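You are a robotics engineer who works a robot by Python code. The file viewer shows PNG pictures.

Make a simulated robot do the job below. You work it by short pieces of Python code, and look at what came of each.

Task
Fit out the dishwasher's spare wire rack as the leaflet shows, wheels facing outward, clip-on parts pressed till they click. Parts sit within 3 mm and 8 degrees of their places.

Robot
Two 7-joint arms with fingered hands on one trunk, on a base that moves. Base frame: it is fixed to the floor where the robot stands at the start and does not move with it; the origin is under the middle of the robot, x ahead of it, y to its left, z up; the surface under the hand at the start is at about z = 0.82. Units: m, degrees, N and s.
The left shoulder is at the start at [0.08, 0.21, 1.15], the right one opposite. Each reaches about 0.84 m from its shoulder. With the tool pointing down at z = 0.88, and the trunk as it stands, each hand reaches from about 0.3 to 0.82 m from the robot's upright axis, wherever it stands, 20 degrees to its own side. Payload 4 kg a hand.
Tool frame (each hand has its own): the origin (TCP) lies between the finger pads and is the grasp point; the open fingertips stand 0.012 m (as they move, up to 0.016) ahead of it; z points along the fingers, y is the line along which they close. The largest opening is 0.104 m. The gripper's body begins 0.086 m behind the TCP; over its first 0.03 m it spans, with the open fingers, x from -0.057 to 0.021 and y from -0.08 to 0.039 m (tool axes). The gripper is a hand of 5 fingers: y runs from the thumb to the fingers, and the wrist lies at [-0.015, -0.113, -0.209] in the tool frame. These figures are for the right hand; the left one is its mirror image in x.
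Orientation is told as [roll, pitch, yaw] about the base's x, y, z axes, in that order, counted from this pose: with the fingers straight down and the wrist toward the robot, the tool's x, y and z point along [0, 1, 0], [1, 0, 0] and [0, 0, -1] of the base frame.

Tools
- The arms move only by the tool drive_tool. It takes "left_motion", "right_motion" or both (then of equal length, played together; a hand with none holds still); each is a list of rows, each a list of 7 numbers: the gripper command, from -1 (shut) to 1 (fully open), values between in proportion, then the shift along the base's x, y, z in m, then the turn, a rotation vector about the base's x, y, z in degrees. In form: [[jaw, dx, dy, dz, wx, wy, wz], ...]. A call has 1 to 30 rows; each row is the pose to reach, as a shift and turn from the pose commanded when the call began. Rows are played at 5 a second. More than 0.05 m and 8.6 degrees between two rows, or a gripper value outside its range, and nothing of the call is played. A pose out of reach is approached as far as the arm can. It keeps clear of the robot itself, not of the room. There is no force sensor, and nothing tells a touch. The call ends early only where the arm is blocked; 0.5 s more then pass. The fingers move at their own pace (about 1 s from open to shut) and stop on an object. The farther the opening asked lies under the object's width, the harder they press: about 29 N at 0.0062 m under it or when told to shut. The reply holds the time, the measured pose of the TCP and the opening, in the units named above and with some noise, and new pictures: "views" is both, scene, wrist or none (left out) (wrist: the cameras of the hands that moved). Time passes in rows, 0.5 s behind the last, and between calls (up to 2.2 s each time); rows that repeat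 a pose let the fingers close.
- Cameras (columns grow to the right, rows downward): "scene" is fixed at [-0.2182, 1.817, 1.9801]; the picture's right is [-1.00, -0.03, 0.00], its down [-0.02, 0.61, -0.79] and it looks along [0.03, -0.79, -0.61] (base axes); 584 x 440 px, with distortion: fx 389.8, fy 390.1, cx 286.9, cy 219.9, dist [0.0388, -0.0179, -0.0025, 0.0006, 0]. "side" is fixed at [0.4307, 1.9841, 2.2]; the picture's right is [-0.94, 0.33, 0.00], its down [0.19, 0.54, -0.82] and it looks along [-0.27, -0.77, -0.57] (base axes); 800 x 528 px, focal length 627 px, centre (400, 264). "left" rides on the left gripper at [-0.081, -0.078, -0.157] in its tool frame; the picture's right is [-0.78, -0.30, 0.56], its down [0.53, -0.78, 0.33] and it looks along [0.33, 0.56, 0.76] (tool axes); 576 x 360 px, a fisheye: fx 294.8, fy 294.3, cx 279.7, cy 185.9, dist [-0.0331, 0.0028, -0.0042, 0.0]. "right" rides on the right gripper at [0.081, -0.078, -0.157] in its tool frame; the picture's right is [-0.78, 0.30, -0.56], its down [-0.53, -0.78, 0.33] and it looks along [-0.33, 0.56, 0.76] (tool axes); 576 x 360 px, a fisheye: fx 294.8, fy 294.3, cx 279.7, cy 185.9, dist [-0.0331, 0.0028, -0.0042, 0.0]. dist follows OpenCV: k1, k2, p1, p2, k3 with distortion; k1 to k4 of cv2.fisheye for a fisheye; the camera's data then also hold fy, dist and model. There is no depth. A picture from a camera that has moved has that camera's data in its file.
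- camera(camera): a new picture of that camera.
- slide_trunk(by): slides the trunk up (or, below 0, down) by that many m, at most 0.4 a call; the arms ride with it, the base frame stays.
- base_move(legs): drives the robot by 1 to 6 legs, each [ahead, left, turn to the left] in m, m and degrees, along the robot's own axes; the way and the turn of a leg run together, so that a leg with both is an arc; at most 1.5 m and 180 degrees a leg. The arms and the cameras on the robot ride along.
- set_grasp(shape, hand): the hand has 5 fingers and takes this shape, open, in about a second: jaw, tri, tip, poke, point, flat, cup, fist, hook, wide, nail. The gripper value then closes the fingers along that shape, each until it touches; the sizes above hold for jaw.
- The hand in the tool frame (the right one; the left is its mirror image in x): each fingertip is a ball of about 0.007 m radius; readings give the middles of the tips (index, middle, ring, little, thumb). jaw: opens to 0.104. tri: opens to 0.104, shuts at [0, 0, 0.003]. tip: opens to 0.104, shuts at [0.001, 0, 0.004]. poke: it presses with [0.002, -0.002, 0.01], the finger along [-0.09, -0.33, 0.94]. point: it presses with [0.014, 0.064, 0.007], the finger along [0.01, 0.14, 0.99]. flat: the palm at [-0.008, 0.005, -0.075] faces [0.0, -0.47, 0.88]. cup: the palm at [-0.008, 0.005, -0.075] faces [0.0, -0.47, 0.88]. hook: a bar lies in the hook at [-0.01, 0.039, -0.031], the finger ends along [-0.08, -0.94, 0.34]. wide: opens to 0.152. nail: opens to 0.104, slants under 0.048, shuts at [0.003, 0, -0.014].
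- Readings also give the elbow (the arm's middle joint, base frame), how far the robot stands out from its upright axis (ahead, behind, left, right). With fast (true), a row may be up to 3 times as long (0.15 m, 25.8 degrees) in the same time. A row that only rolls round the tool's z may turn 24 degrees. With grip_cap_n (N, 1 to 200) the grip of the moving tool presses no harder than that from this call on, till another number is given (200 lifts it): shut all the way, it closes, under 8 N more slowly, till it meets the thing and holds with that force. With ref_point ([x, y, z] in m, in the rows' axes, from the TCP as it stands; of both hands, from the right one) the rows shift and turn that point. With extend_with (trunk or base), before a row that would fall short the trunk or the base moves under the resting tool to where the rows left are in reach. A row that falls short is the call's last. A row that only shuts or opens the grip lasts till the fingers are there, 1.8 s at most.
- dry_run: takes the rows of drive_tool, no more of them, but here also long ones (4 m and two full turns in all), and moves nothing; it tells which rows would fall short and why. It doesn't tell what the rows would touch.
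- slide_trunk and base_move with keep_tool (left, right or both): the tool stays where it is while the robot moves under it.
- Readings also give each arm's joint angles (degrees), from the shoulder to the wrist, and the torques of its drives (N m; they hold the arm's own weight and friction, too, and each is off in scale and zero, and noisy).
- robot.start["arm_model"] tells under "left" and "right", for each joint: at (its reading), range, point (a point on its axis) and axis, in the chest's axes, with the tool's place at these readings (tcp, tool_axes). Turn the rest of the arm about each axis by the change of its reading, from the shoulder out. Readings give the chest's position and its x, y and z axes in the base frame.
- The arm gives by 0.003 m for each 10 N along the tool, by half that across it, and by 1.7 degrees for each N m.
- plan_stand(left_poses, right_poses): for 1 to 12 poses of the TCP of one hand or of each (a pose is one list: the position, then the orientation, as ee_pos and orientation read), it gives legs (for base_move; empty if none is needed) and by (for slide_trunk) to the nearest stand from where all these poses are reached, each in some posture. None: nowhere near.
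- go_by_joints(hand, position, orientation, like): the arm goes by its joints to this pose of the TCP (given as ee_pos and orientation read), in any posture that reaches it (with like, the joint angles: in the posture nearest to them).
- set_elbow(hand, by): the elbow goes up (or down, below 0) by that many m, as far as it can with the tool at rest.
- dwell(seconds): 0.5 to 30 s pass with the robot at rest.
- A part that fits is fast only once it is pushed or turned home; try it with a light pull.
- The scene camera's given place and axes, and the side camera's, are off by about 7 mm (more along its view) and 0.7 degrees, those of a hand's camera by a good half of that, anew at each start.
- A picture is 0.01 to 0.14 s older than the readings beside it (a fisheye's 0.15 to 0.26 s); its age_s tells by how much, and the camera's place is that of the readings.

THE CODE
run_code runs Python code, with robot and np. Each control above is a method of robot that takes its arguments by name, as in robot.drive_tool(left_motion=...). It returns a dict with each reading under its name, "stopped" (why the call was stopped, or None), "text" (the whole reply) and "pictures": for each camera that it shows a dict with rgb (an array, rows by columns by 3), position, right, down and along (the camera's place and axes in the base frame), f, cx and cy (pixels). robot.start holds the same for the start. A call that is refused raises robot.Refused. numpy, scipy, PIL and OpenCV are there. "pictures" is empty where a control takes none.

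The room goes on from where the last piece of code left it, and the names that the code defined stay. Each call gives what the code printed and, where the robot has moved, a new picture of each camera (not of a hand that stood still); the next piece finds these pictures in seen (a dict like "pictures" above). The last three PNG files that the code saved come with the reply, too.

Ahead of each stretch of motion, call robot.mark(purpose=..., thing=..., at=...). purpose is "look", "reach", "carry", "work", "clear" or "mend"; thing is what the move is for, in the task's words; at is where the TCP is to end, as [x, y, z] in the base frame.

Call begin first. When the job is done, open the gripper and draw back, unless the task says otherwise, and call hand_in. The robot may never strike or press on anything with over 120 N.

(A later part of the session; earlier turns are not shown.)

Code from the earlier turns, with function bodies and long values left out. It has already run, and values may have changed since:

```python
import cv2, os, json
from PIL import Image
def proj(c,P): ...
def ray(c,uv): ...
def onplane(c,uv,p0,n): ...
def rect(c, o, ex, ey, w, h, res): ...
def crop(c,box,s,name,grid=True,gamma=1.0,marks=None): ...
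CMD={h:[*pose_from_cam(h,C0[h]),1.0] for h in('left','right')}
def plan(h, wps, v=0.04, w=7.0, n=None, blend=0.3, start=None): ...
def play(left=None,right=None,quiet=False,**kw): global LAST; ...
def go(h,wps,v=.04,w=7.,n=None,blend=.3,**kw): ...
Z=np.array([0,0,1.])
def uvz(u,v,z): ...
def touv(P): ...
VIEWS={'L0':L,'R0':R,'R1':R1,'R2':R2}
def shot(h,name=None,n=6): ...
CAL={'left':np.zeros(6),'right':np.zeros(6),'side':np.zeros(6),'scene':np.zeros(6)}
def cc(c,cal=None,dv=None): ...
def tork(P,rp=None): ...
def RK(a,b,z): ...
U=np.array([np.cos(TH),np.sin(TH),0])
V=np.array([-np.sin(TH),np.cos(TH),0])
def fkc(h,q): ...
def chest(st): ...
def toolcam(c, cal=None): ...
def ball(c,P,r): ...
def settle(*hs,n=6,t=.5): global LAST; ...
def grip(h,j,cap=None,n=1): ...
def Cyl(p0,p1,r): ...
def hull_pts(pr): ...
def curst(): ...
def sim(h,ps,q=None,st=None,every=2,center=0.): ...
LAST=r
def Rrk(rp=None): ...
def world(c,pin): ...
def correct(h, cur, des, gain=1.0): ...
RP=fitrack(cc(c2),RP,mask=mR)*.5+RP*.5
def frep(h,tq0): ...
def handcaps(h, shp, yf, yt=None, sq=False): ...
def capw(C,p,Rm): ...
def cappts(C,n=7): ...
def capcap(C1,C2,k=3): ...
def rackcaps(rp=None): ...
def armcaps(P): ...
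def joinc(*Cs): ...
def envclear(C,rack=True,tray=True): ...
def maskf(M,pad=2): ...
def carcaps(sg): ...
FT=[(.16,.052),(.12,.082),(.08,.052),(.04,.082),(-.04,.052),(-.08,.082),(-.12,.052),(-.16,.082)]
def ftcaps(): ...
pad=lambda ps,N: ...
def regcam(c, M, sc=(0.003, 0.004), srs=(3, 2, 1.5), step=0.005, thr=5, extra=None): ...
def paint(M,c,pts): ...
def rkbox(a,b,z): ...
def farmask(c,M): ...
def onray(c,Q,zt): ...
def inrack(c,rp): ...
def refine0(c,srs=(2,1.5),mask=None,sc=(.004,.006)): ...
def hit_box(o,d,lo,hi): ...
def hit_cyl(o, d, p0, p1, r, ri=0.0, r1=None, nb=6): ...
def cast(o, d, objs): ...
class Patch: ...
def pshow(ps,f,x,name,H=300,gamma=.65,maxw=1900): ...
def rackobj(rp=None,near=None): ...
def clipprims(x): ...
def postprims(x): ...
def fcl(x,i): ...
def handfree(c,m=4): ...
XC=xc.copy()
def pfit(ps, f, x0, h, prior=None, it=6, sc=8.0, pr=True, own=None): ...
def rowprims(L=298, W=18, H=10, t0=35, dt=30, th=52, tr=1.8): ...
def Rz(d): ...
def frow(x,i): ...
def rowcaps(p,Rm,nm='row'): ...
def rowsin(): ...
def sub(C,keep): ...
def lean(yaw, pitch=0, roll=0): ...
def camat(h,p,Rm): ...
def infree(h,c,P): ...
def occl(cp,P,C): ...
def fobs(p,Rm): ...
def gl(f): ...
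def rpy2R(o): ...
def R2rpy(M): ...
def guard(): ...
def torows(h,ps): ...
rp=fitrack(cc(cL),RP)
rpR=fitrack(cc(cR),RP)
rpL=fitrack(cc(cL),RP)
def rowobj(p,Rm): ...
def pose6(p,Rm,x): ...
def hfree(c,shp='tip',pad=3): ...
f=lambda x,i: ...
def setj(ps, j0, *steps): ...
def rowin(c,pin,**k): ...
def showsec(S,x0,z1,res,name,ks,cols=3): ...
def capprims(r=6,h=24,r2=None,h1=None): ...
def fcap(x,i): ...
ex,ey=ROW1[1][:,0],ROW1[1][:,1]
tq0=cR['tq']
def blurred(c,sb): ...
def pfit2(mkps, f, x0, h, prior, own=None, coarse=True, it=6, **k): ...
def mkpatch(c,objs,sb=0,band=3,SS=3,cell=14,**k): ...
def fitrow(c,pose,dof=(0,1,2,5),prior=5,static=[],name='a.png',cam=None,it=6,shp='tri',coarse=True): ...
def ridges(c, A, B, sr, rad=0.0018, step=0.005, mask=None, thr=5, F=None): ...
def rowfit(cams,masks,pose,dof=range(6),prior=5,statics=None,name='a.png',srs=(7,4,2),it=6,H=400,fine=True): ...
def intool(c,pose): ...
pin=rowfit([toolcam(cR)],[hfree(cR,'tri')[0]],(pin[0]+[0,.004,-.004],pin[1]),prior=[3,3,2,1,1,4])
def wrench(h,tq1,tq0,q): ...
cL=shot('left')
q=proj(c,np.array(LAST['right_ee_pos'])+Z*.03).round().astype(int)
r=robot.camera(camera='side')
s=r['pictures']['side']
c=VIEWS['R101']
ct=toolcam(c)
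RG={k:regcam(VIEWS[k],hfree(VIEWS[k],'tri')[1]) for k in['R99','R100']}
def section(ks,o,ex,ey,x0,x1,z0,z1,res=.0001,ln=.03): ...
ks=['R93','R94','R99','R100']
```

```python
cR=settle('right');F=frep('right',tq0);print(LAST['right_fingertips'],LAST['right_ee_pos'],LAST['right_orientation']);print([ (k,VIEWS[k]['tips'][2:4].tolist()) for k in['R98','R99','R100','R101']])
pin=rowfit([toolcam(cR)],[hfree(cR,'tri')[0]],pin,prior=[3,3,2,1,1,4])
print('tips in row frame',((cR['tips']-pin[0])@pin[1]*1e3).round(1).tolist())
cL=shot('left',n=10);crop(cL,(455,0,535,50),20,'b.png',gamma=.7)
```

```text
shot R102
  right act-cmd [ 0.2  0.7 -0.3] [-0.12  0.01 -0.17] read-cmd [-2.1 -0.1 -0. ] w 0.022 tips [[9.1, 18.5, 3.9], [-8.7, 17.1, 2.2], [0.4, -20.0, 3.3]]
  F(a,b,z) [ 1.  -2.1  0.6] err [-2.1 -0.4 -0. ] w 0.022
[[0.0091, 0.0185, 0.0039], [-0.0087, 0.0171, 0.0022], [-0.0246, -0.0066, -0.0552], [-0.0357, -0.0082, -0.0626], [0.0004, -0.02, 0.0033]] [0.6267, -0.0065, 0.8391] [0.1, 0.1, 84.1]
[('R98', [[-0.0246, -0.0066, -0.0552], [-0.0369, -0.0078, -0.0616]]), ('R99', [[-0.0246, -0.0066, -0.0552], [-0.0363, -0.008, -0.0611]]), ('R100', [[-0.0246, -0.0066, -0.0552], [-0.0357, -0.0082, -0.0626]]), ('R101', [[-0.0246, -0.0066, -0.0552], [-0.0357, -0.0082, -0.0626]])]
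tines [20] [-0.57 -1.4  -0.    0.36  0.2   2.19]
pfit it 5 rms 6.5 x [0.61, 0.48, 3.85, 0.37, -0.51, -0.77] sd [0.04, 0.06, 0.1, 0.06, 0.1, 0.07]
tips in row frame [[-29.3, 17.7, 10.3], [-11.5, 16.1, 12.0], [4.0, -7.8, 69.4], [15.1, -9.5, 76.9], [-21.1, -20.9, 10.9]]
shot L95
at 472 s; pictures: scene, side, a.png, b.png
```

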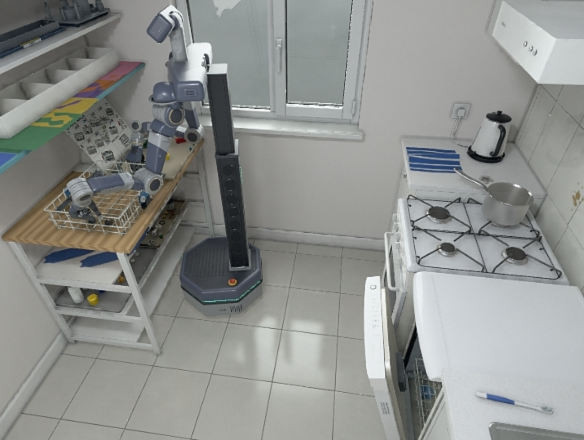

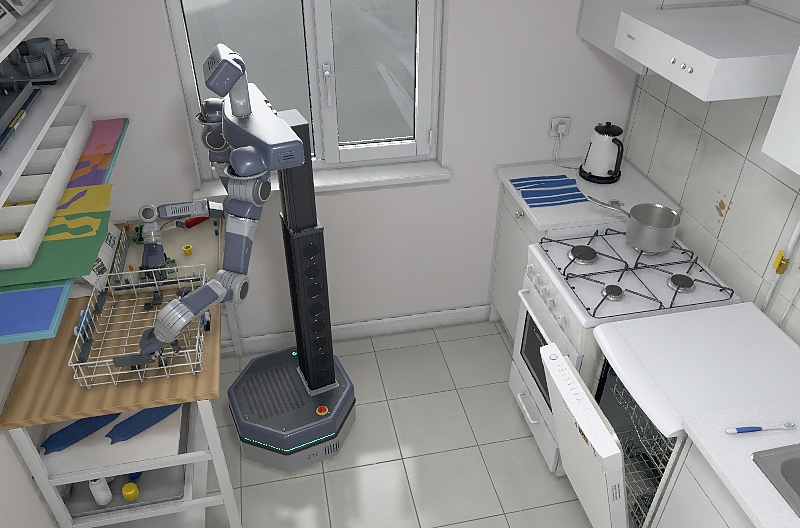

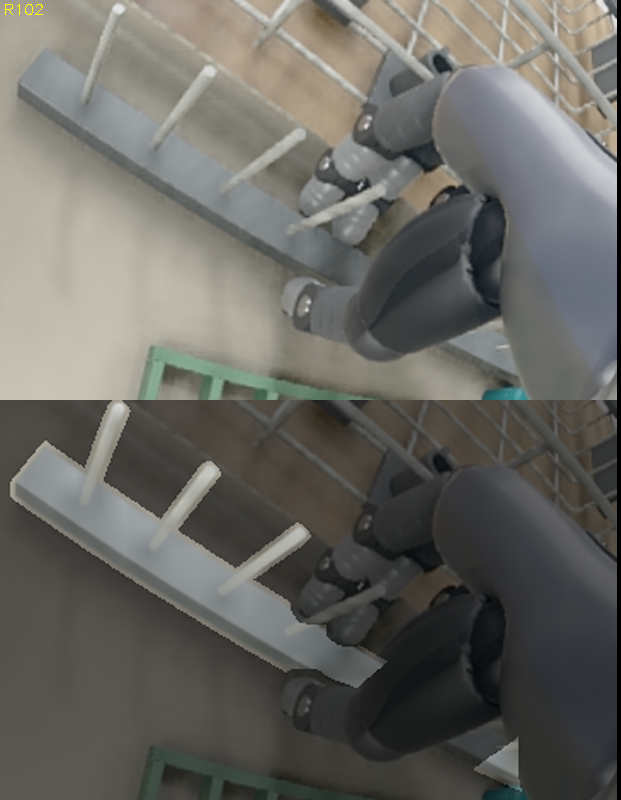

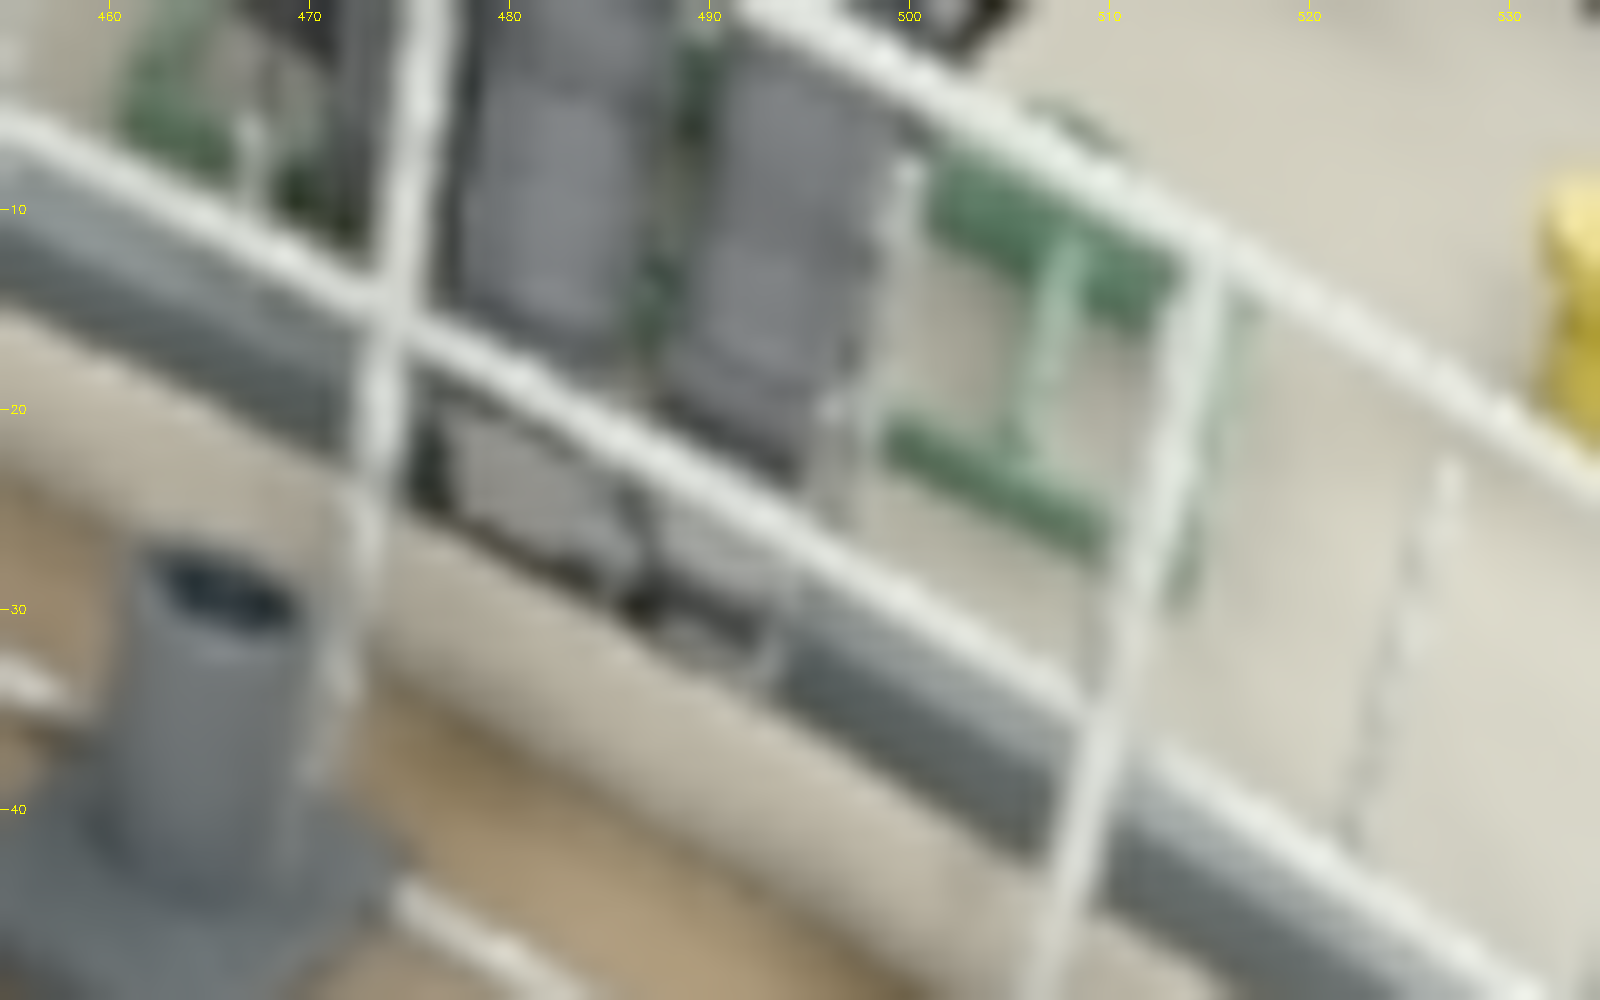

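```python
r=go('right',[(CMD['right'][0]-ey*.0012+ex*.001-Z*.003,None,None)],n=2);F=frep('right',tq0);print(r['right_fingertips'])
r=grip('right',-1,18);F=frep('right',tq0)
cR=settle('right');pin=rowfit([toolcam(cR)],[hfree(cR,'tri')[0]],(pin[0]+[0.001,-.001,-.003],pin[1]),prior=[3,3,2,3,1,4])
print('tips in row frame',((cR['tips']-pin[0])@pin[1]*1e3).round(1).tolist(),(pin[0]*1e3).round(1),pin[1].round(3))
```

```text
right t 473.0 pos [0.6267, -0.0081, 0.8368] [0.0, 0.0, 84.1] err mm [-3.  -0.4  0.7] deg [ 0.   0.  -0.1] w 0.0226 q [21.6, 1.0, -13.3, 90.5, 37.2, -88.8, -86.0]
  F(a,b,z) [-0.3 -3.6  4.8] err [-2.9 -0.8  0.7] w 0.0226
[[0.0091, 0.0185, 0.0039], [-0.0088, 0.019, 0.0045], [-0.0246, -0.0066, -0.0552], [-0.0357, -0.0082, -0.0626], [0.0004, -0.02, 0.0033]]
right t 473.9 pos [0.6286, -0.0065, 0.8351] [0.1, 0.2, 84.2] err mm [-1.1  1.2 -1. ] deg [-0.2  0.1 -0. ] w 0.0123 q [21.4, 1.0, -13.5, 90.4, 37.0, -88.6, -85.9]
  F(a,b,z) [-0.  -1.5  4.2] err [-1.2  1.  -1. ] w 0.0123
shot R103
  right act-cmd [-1.5  0.7  0.3] [-0.09 -0.04 -0.14] read-cmd [-1.1  1.5 -1.1] w 0.011 tips [[10.4, 12.3, 4.2], [-7.6, 12.6, 3.9], [-0.1, -14.6, 3.0]]
tines [20] [-0.09 -0.78 -0.    0.23  0.12  1.13]
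pfit it 4 rms 6.2 x [0.73, 0.9, -0.33, -0.83, -0.55, 1.33] sd [0.04, 0.06, 0.1, 0.06, 0.1, 0.07]
tips in row frame [[-30.1, 12.9, 7.6], [-12.1, 12.6, 7.8], [4.4, -8.5, 72.7], [15.7, -9.5, 78.4], [-20.4, -14.3, 8.5]] [-20.1   0.3  11.6] [[-1.     0.03   0.002]
 [ 0.03   0.999  0.011]
 [-0.002  0.011 -1.   ]]
at 474 s; pictures: scene, right, side, a.png
```

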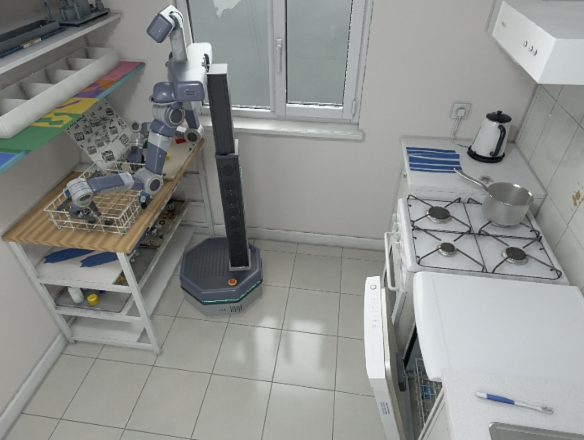

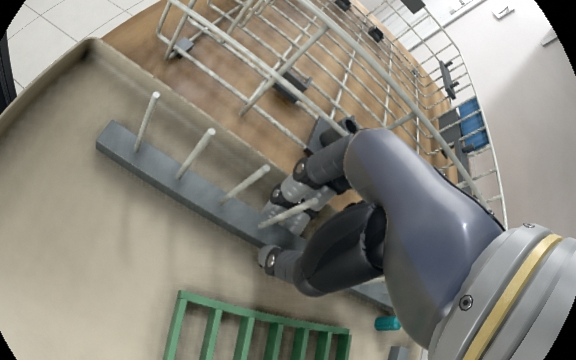

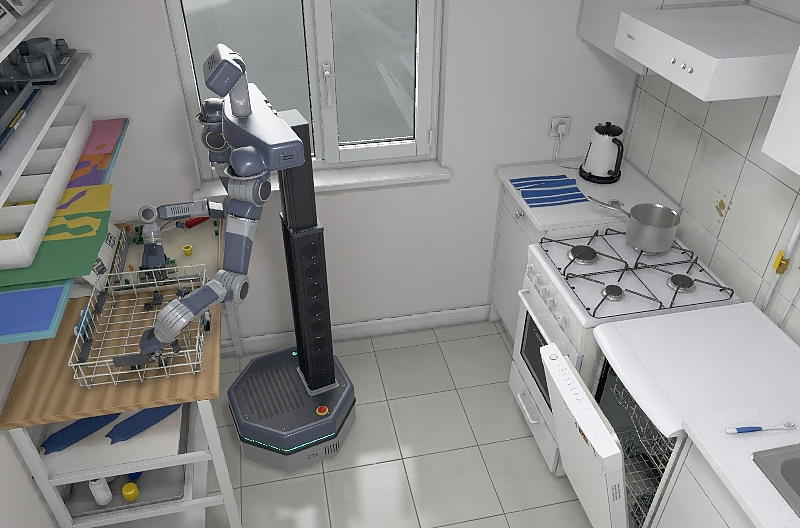

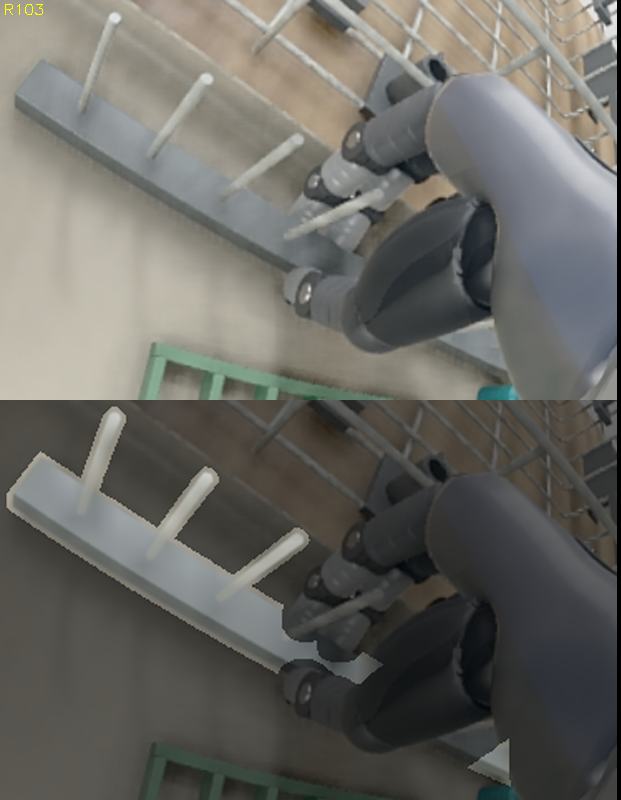

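```python
RP[:4]=np.mean([rpR[:4],rpL[:4],rp[:4]],0);RP[2]=.8288;print(touv(RP[:3]),np.degrees(RP[3]))
def hold(pin,des): Rm=des[1]@pin[1].T;return des[0]-Rm@pin[0],Rm
def rowdes(a,z,b=0): return RK(a,b,z),Rrk()@Rz(-90)
pT,RTt=hold(pin,rowdes(.0253,.04));print(touv(pT),R2rpy(RTt))
p=CMD['right'][0];zc=.975
ps=plan('right',[(p+Z*.035+ey*.002,None,None,.012),(p*[1,1,0]+Z*zc+ey*.01,None,None),(pT*[1,1,0]+Z*zc,RTt,None),(pT,None,None,.02)],v=.035,w=6.5,blend=.22)
o=sim('right',ps,every=3,center=.05);H=handcaps('right','tri',13,14);E=joinc(rackcaps(),ftcaps(),carcaps(1),carcaps(-1));q,P,_,_=sim('left',[CMD['left']],every=0)[0];LC=joinc(armcaps(P),capw(handcaps('left','tip',25),*CMD['left'][:2]))
for (q,P,p_,Rm) in o[::3]+o[-1:]:
    RC_=rowcaps(p_+Rm@pin[0],Rm@pin[1]);C=joinc(capw(H,p_,Rm),armcaps(P));print(capcap(RC_,E,1),capcap(C,E,1),capcap(joinc(C,RC_),LC,1),envclear(C,False,False))
print(robot.dry_run(right_motion=torows('right',ps[:30]))['text'],len(ps))
```

```text
[0.64649401 0.34682861 0.8288    ] -8.213512372707106
[0.67269327 0.36595089 0.88041439] [ 0.1313499  -0.60383926 -9.93797538]
0 [0.627 0.061 0.839] [ 22.   2. -14.  90.  37. -89. -86.] err 0.0 m 26 el [ 0.34 -0.08  1.02] wr [ 0.64 -0.05  1.05]
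3 [0.627 0.063 0.874] [ 23.   3. -15.  96.  38. -94. -81.] err 0.0 m 21 el [ 0.35 -0.08  1.02] wr [ 0.64 -0.05  1.08]
6 [0.627 0.072 0.967] [  28.   10.  -24.  108.   43. -105.  -65.] err 0.0 m 10 el [ 0.39 -0.09  1.02] wr [ 0.64 -0.04  1.18]
9 [0.636 0.127 0.975] [ 27.  10. -36. 111.  33. -92. -40.] err 0.0 m 23 el [ 0.39 -0.09  1.02] wr [0.62 0.01 1.18]
12 [0.645 0.187 0.975] [ 17.  13. -44. 109.  16. -82.  -9.] err 0.0 m 33 el [ 0.41 -0.09  1.02] wr [0.59 0.09 1.18]
15 [0.654 0.246 0.975] [  2.  22. -47. 101.   1. -82.  26.] err 0.0 m 33 el [ 0.46 -0.07  1.04] wr [0.57 0.17 1.18]
18 [0.663 0.305 0.975] [-17.  34. -43.  86.  -8. -89.  54.] err 0.0 m 26 el [ 0.5  -0.01  1.06] wr [0.56 0.26 1.18]
21 [0.672 0.36  0.971] [-34.  45. -33.  64. -13. -93.  74.] err 0.0 m 22 el [0.5  0.06 1.09] wr [0.56 0.35 1.18]
24 [0.673 0.366 0.919] [-39.  43. -28.  55. -18. -86.  78.] err 0.0 m 29 el [0.48 0.07 1.09] wr [0.56 0.36 1.13]
27 [0.673 0.366 0.88 ] [-42.  41. -24.  49. -21. -79.  80.] err 0.0 m 36 el [0.47 0.07 1.08] wr [0.56 0.36 1.09]
[('row', 'lv', 50.1)] [('md2', 'mid', 24.0)] [('upper', 'upper', 320.0)] (8, 'table')
[('row', 'mid', 45.2)] [('md2', 'top', 23.0)] [('upper', 'upper', 320.0)] (43, 'table')
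[('row', 'top', 44.0)] [('md0', 'top', 43.9)] [('upper', 'upper', 320.0)] (36, 'shelf')
[('row', 'top', 24.8)] [('md0', 'top', 29.9)] [('row', 'elbow', 290.3)] (46, 'shelf')
[('row', 'top', 25.4)] [('th0', 'top', 49.8)] [('row', 'elbow', 227.6)] (66, 'shelf')
[('row', 'top', 27.1)] [('thIP', 'top', 104.5)] [('cam', 'upper', 190.1)] (83, 'shelf')
[('row', 'top', 30.3)] [('fore', 'top', 128.6)] [('cam', 'elbow', 154.8)] (94, 'shelf')
[('row', 'top', 62.0)] [('elbow', 'top', 114.1)] [('row', 'ix1', 137.1)] (96, 'shelf')
[('row', 'lv', 63.2)] [('md0', 'x', 77.8)] [('fore', 'elbow', 126.0)] (88, 'table')
[('row', 'x', 34.0)] [('md0', 'x', 39.7)] [('fore', 'elbow', 119.2)] (49, 'table')
[('row', 'x', 34.0)] [('md0', 'x', 39.7)] [('fore', 'elbow', 119.2)] (49, 'table')
every row is in reach
right fingertips at the last pose, as now bent (base frame): [[0.721, 0.298, 0.876], [0.719, 0.281, 0.876], [0.695, 0.267, 0.941], [0.693, 0.256, 0.947], [0.693, 0.293, 0.877]] 28
at 474 s; pictures: scene, side
```

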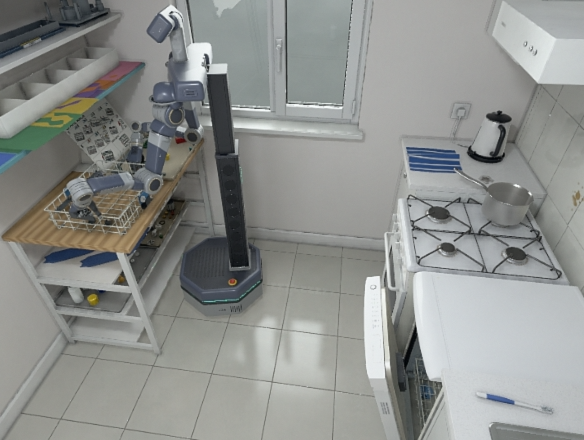

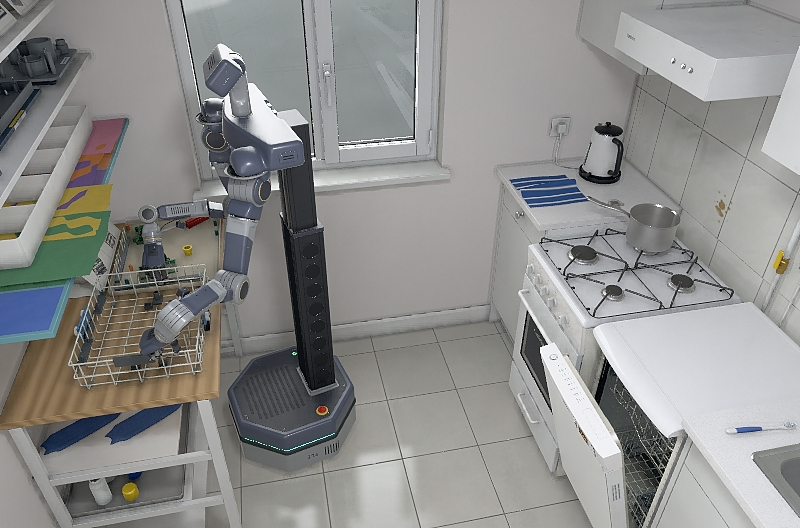

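```python
robot.mark(purpose='carry',thing='tine row',at=hold(pin,rowdes(.0253,.0027))[0].tolist())
r=go('right',[(p+Z*.04+ey*.002,None,None)],v=.014)
cR=settle('right');pin=rowfit([toolcam(cR)],[hfree(cR,'tri')[0]],pin,prior=[2,2,2,3,5,4])
print('tips in row frame',((cR['tips']-pin[0])@pin[1]*1e3).round(1).tolist(),(pin[0]*1e3).round(1),pin[1].round(3))
```

```text
right t 475.8 pos [0.6272, -0.0057, 0.8754] [0.1, 0.2, 84.1] err mm [-2.7  0.  -0.7] deg [-0.2  0.1 -0.1] w 0.0111 q [20.9, 2.1, -13.6, 96.9, 37.3, -94.2, -80.8]
shot R104
  right act-cmd [-1.   1.9 -0.7] [-0.05  0.01 -0.17] read-cmd [-2.9  0.1 -1. ] w 0.011 tips [[8.9, 12.5, 4.3], [-7.6, 12.6, 3.9], [0.4, -14.3, 2.5]]
tines [19] [-0.64 -0.64  0.01  0.48  2.44  1.55]
pfit it 5 rms 6.5 x [0.24, 0.95, -0.89, -0.27, 0.78, 0.57] sd [0.05, 0.06, 0.09, 0.05, 0.1, 0.08]
tips in row frame [[-28.1, 13.2, 7.7], [-11.7, 12.5, 8.4], [3.6, -6.5, 77.9], [15.2, -6.5, 83.2], [-20.9, -14.0, 9.4]] [-19.6   0.6  12.5] [[-0.999  0.045 -0.02 ]
 [ 0.045  0.999  0.008]
 [ 0.021  0.007 -1.   ]]
at 476 s; pictures: scene, right, side, a.png
```

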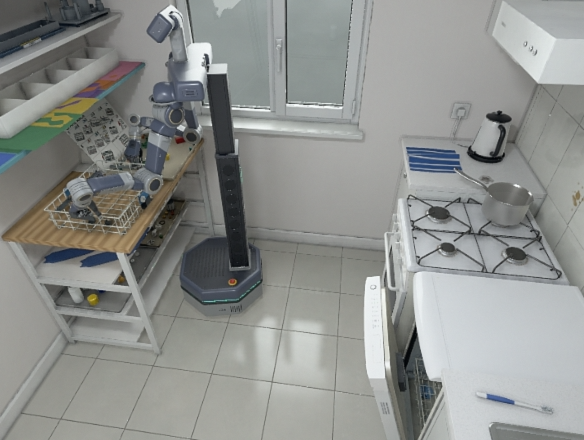

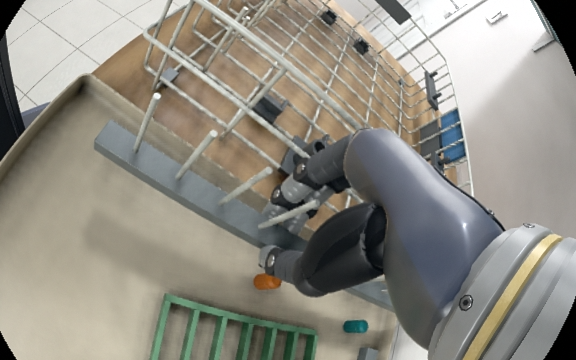

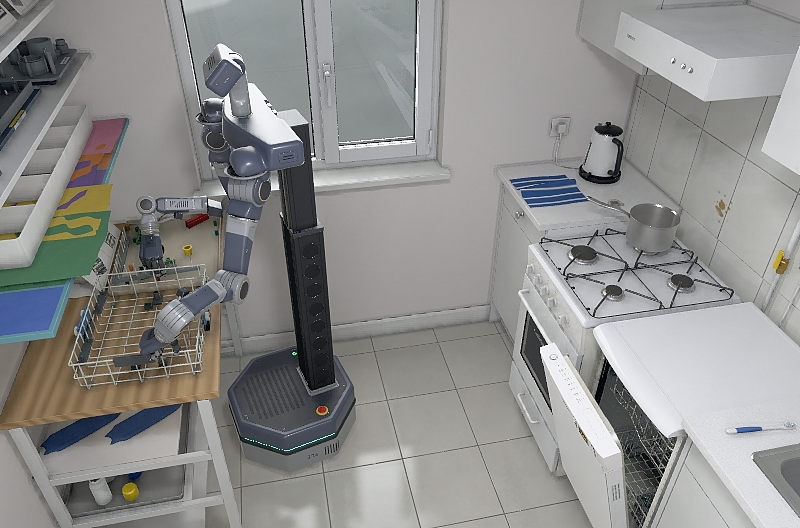

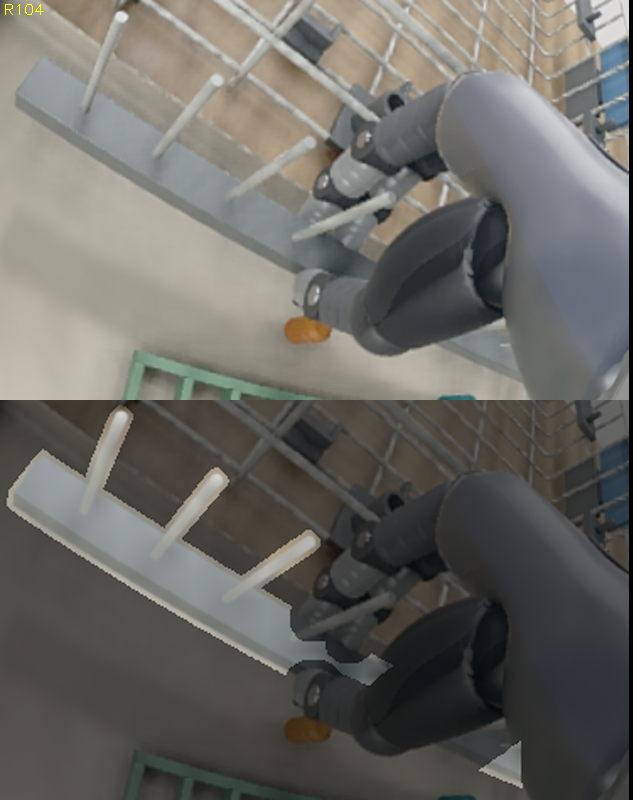

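```python
pT,RTt=hold(pin,rowdes(.0253,.026));p=CMD['right'][0];zc=.978
ps=plan('right',[(p*[1,1,0]+Z*zc+ey*.008,None,None,.03),(pT*[1,1,0]+Z*zc,RTt,None),(pT,None,None,.02)],v=.035,w=6.5,blend=.22);print(len(ps))
r=play(right=ps);print(r['chest position'],touv(r['right_elbow']))
cR,cL=settle('right','left')
def fixedobjs(rp=None):
    rp=RP if rp is None else rp;P=clipprims(XC);Rr=Rrk(rp)
    return [rackobj(rp),(5,sum([x[:1] for x in P],[]),rp[:3],Rr),(6,sum([x[1:] for x in P],[]),rp[:3],Rr),(7,postprims(XC[11:]),rp[:3],Rr),(-9,[Cyl([-.1275,b,0],[-.1275,b,h],.002) for b,h in FT],rp[:3],Rr)]
def othermask(c,o,shp):
    # the other hand, as seen by camera c
    t=o['tips'];C=capw(handcaps(o['hand'],shp,abs(t[0][1])*1e3,abs(t[4][1])*1e3),*o['pose']);M=np.zeros((360,576),np.uint8);P,r,ix=cappts(C,12)
    for p,rr in zip(P,r):
        if (p-c['position'])@c['along']>.02: cv2.fillPoly(M,[np.round(proj(c,ball(c,p,rr))).astype(np.int32)],1)
    return M
def rowmask(c,pose):
    M=np.zeros((360,576),np.uint8)
    for g,prs,p,Rm in rowobj(*pose):
        for pr in prs:
            for h in hull_pts(pr): cv2.fillConvexPoly(M,cv2.convexHull(np.round(proj(c,h@Rm.T+p)).astype(np.int32)),1)
    return cv2.dilate(M,np.ones((5,5),np.uint8))
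def rowmeas(cR,cL,pin,rows=[],it=6):
    MR=hfree(cR,'tri')[1];w=world(cR,pin);gR=regcam(cR,MR|rowmask(cc(cR),w));w=world(gR,pin)
    ML=hfree(cL,'tip')[1]|othermask(cc(cL),gR,'tri');gL=regcam(cL,ML|rowmask(cc(cL),w));S=fixedobjs()+[(g+10*np.sign(g),*x) for r_ in rows for g,*x in rowobj(*r_)]
    w=rowfit([gR,gL],[maskf(MR,3),maskf(ML,3)],w,prior=[2,2,2,3,4,4],statics=[S,S],it=it,H=330,srs=(4,2))
    for s in(-1,1): print('end',(tork(w[0]+w[1]@[s*.15,0,0])*1e3).round(2),end=' ')
    print('roll %.1f'%np.degrees(np.arcsin(w[1][2,1])));return w,intool(gR,w),gR,gL
w,pin,gR,gL=rowmeas(cR,cL,pin)
```

```text
26
right t 481.9 pos [0.7082, 0.2913, 0.8662] [-1.3, -0.3, -10.6] err mm [-0.1  0.4 -0.7] deg [-0.1  0.2  0.2] w 0.0116 q [-40.8, 42.7, -29.1, 45.4, -18.1, -79.3, 83.0]
[0.2467, 0.0902, 1.3187] [0.47654206 0.07446581 1.088     ]
shot R105
  right act-cmd [3.2 0.6 0.3] [-0.15  0.09  0.12] read-cmd [-0.1  0.3 -0.9] w 0.0116 tips [[8.9, 12.5, 4.3], [-7.6, 12.6, 3.9], [1.5, -13.9, 3.6]]
shot L96
  left act-cmd [-2.   0.8 -0.4] [-0.27  0.03  0.37] read-cmd [-2.3 -0.  -0.8] w 0.0379 tips [[0.2, 25.2, 3.7], [8.8, -3.1, -47.3], [0.5, -26.0, 3.1]]
fitrack n 307 med 0.15 uvz [0.6491 0.3463 0.8297] yaw -8.24 []
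reg R105 504 shift(a,b,z) [-2.6  0.3 -0.9] [ 0.13 -0.01  0.06]
fitrack n 673 med 0.13 uvz [0.6461 0.3477 0.8301] yaw -8.16 []
reg L96 1119 shift(a,b,z) [-0.1 -1.  -1.9] [ 0.03 -0.29 -0.  ]
tines [23, 23] [-0.04 -0.02  0.   -0.34 -0.07 -2.75]
pfit it 3 rms 8.1 x [-0.06, -0.9, 0.32, -0.63, 0.66, -1.11] sd [0.02, 0.04, 0.06, 0.04, 0.05, 0.04]
end [ 28.46 151.4   26.18] end [  21.29 -148.51   25.16] roll -1.0
at 482 s; pictures: scene, right, side, a.png
```

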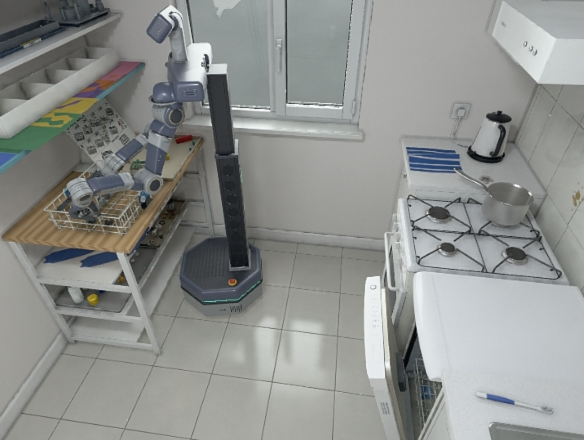

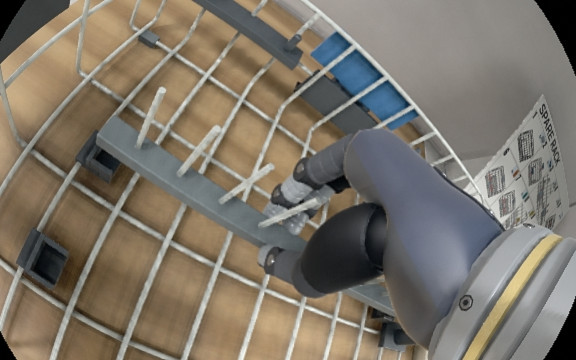

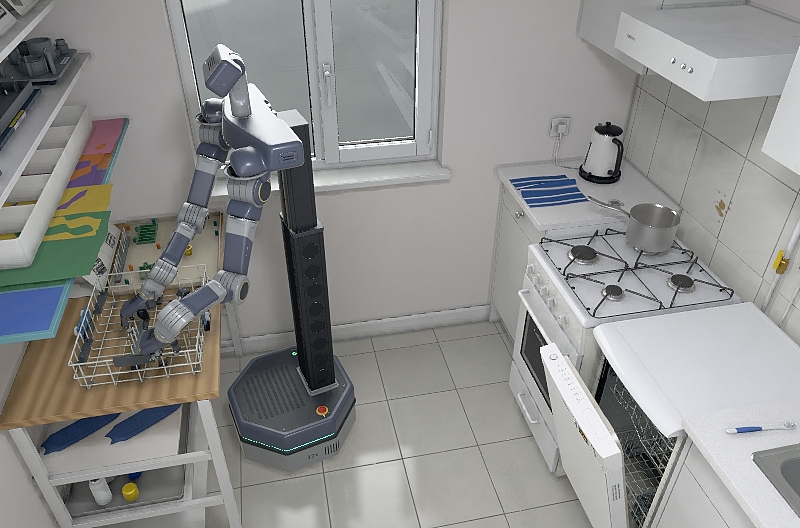

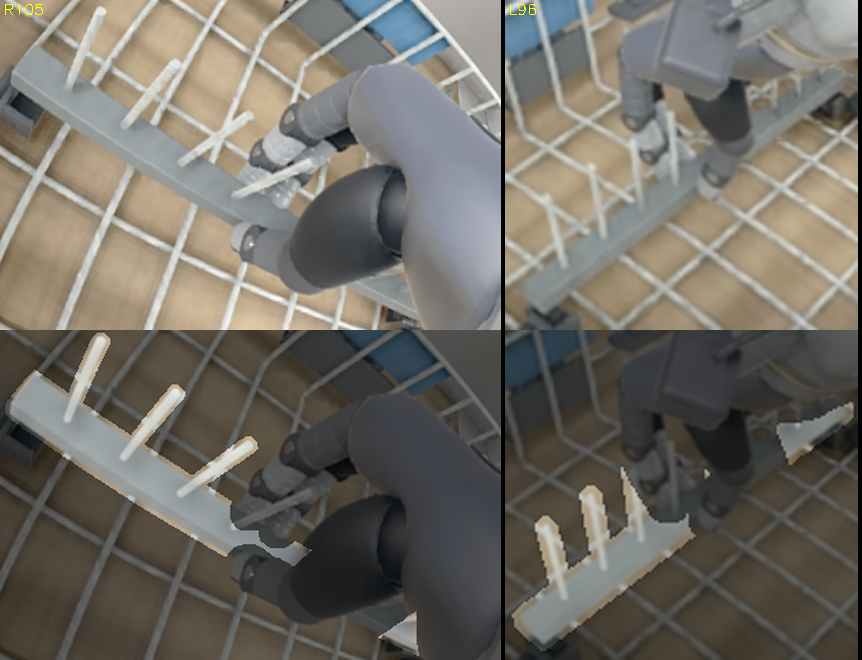

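```python
_hfree=hfree
def hfree(c,shp='tip',pad=3):
    M=_hfree(c,shp)[1]
    if c['hand']=='right' and abs(c['tips'][4][1])<.03: cv2.fillPoly(M,[np.array([(346,294),(381,281),(387,308),(402,340),(408,359),(335,359)],np.int32)],0)
    return maskf(M,pad),M
w,pin,gR,gL=rowmeas(cR,cL,pin)
pT,RTt=correct('right',w,rowdes(.0253,.017));r=go('right',[(pT,RTt,None)],n=4)
cR,cL=settle('right','left');w,pin,gR,gL=rowmeas(cR,cL,pin)
```

```text
fitrack n 303 med 0.15 uvz [0.6491 0.3463 0.8297] yaw -8.24 []
reg R105 503 shift(a,b,z) [-2.6  0.3 -0.9] [ 0.13 -0.01  0.06]
fitrack n 666 med 0.13 uvz [0.6461 0.3477 0.8301] yaw -8.16 []
reg L96 1116 shift(a,b,z) [-0.1 -1.  -1.9] [ 0.03 -0.29 -0.  ]
tines [24, 22] [-0.03  0.07  0.    0.31 -0.55  0.15]
pfit it 2 rms 8.3 x [0.0, -0.07, -0.03, -0.3, 0.62, -0.1] sd [0.02, 0.03, 0.06, 0.04, 0.05, 0.04]
end [ 28.42 151.43  26.23] end [  21.34 -148.48   25.06] roll -1.0
right t 483.9 pos [0.7068, 0.29, 0.8591] [-1.1, -1.3, -9.7] err mm [-1.1  0.4  1. ] deg [ 0.3  0.1 -0.3] w 0.0116 q [-40.8, 41.4, -29.8, 45.5, -19.3, -77.8, 83.9]
shot R106
  right act-cmd [-0.  -1.9  0.6] [ 0.27  0.02 -0.25] read-cmd [-0.6 -0.3  1. ] w 0.0116 tips [[8.9, 12.5, 4.3], [-7.6, 12.6, 3.9], [1.5, -13.9, 3.6]]
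shot L97
  left act-cmd [-2.   0.7 -0.4] [-0.26  0.03  0.37] read-cmd [-2.3 -0.1 -0.7] w 0.0379 tips [[0.2, 25.2, 3.7], [8.8, -3.1, -47.3], [0.5, -26.0, 3.1]]
fitrack n 298 med 0.16 uvz [0.6478 0.344  0.8294] yaw -8.12 []
reg R106 486 shift(a,b,z) [-1.3  2.6 -0.8] [ 0.14 -0.05 -0.05]
fitrack n 676 med 0.13 uvz [0.6462 0.3476 0.83  ] yaw -8.15 []
reg L97 1119 shift(a,b,z) [-0.2 -0.9 -1.9] [ 0.02 -0.3  -0.01]
tines [23, 22] [ 0.1   0.18  0.    0.03 -1.02  0.01]
pfit it 3 rms 8.8 x [-0.07, -0.21, -0.02, -0.06, 0.82, -0.25] sd [0.02, 0.04, 0.06, 0.04, 0.06, 0.04]
end [ 25.09 149.39  18.26] end [  22.13 -150.59   16.38] roll 0.0
at 484 s; pictures: scene, right, side, a.png
```

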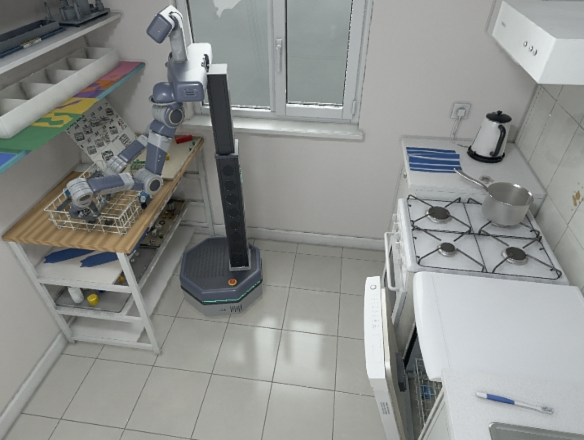

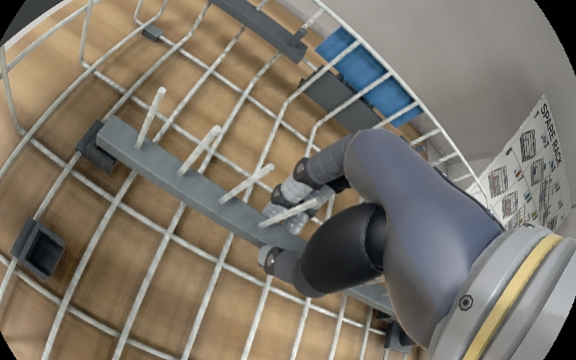

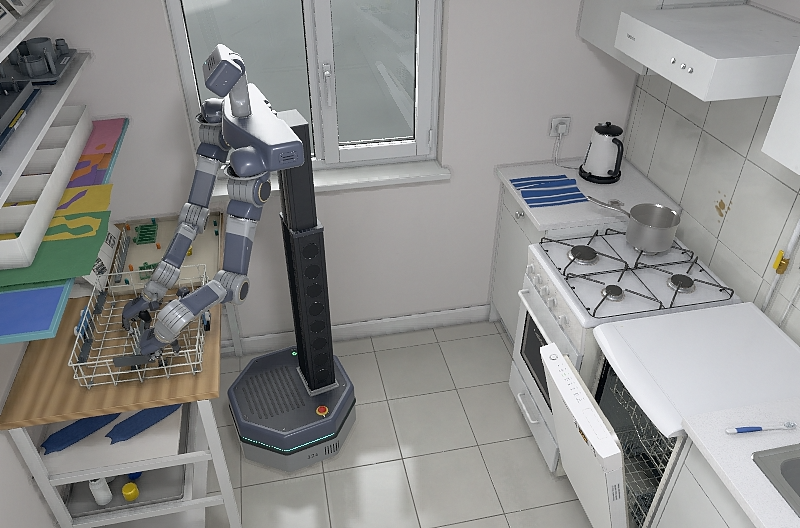

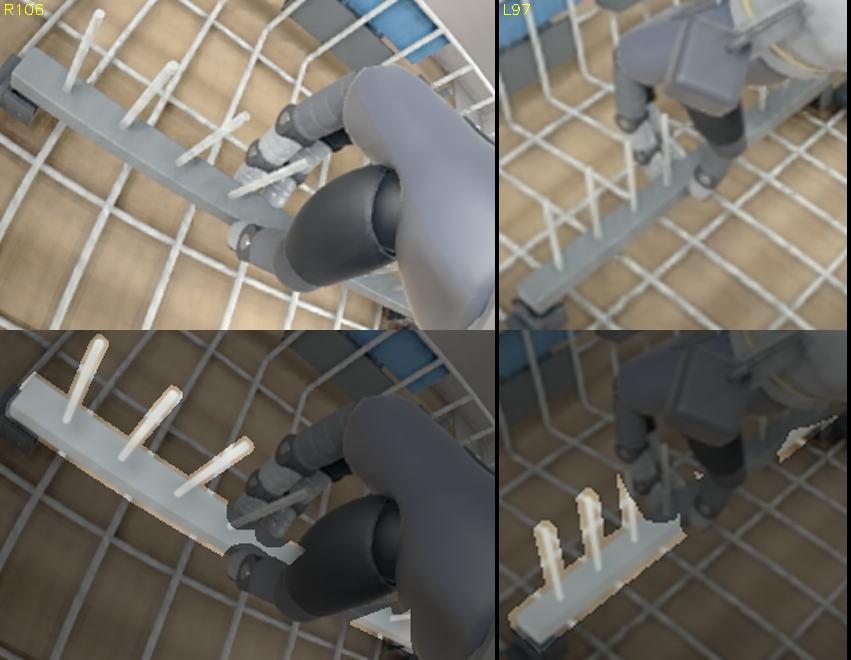

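```python
pT,RTt=correct('right',w,rowdes(.0253,.0158));r=go('right',[(pT,RTt,None)],n=2)
cR,cL=settle('right','left');w,pin,gR,gL=rowmeas(cR,cL,pin);tq0=cR['tq']
```

```text
right t 485.0 pos [0.7073, 0.2884, 0.8576] [-1.6, -1.4, -9.2] err mm [-2.2 -1.6  1.1] deg [ 0.1  0.  -0.4] w 0.0107 q [-40.6, 41.6, -29.9, 44.9, -19.3, -77.5, 83.2]
shot R107
  right act-cmd [ 1.3 -0.2  0.7] [ 0.08 -0.02 -0.32] read-cmd [-2.2 -1.6  1.3] w 0.0108 tips [[8.9, 12.5, 4.3], [-7.6, 12.6, 3.9], [1.6, -15.4, 3.5]]
shot L98
  left act-cmd [-2.   0.8 -0.4] [-0.26  0.03  0.37] read-cmd [-2.3 -0.  -0.8] w 0.0379 tips [[0.2, 25.2, 3.7], [8.8, -3.1, -47.3], [0.5, -26.0, 3.1]]
fitrack n 289 med 0.16 uvz [0.6486 0.347  0.8292] yaw -8.14 []
reg R107 484 shift(a,b,z) [-2.1 -0.4 -0.6] [ 0.13 -0.04 -0.05]
fitrack n 679 med 0.14 uvz [0.6462 0.3477 0.83  ] yaw -8.15 []
reg L98 1119 shift(a,b,z) [-0.1 -1.  -1.9] [ 0.02 -0.3  -0.01]
tines [24, 21] [-0.23 -0.14 -0.    0.74 -1.12 -1.54]
pfit it 3 rms 9.0 x [-0.02, -0.21, -0.12, 0.68, 0.64, -0.97] sd [0.02, 0.04, 0.06, 0.04, 0.06, 0.04]
end [ 28.05 149.15  15.12] end [  22.43 -150.79   17.06] roll 1.5
at 486 s; pictures: scene, side, a.png
```

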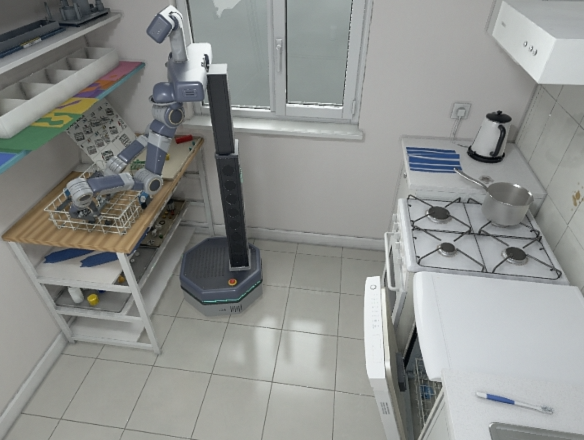

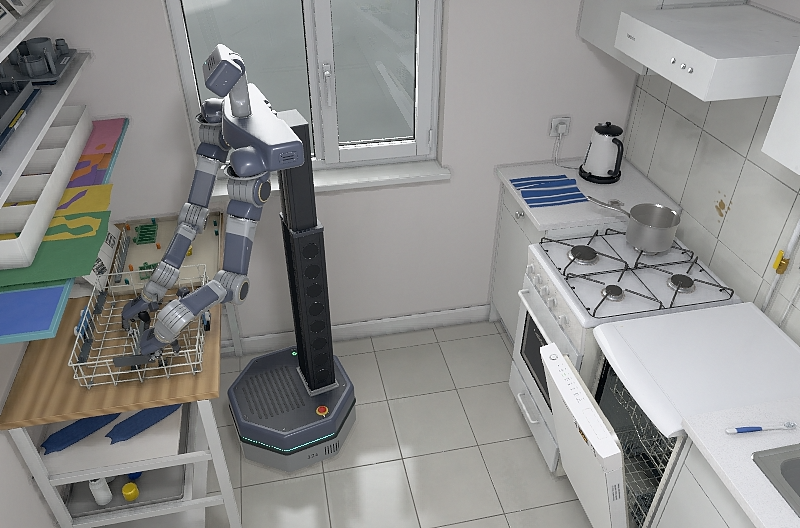

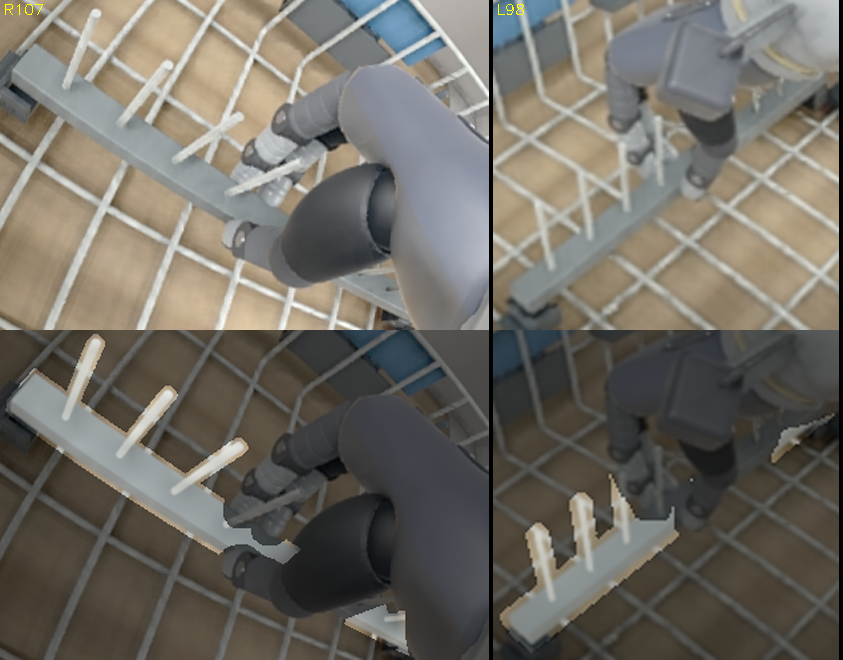

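```python
def boxlines(pr,p,Rm,n=8):
    lo,hi=pr[1],pr[2];L=[]
    for ax in range(3):
        for s1 in(0,1):
            for s2 in(0,1):
                a=np.zeros(3);o=[k for k in range(3) if k!=ax];a[o[0]]=(lo,hi)[s1][o[0]];a[o[1]]=(lo,hi)[s2][o[1]];a[ax]=lo[ax];b=a.copy();b[ax]=hi[ax];L.append(p+(a+(b-a)*np.linspace(0,1,n)[:,None])@Rm.T)
    return L
def zoomsyn(c,P,objs,half=22,s=11,gamma=.55):
    q=proj(c,P).round().astype(int);box=[max(q[0]-half,0),max(q[1]-half,0),min(q[0]+half,576),min(q[1]+half,360)];t=crop(c,box,s,'x.png',grid=False,gamma=gamma)
    yy,xx=np.mgrid[0:t.shape[0],0:t.shape[1]];d=ray(c,np.stack([box[0]-.5+(xx+.5)/s,box[1]-.5+(yy+.5)/s],-1).reshape(-1,2));L,T=cast(c['position'],d,objs);L=L.reshape(xx.shape)
    e=(L!=np.roll(L,1,0))|(L!=np.roll(L,1,1));t2=t.copy();t2[e]=(255,0,255);o=np.vstack([t,t2]);return np.pad(o,((0,4*half*s-o.shape[0]),(0,2*half*s-o.shape[1]),(0,0)))
def ends(gR,gL,w,a,name='a.png',more=[]):
    S=fixedobjs()+rowobj(*w)+more;Image.fromarray(np.hstack([zoomsyn(c,RK(a,b,.012),S,half=20) for b in(-.145,.145) for c in(gR,gL)])).save(name)
ends(gR,gL,w,.025)
```

```text
at 486 s; pictures: x.png, a.png
```

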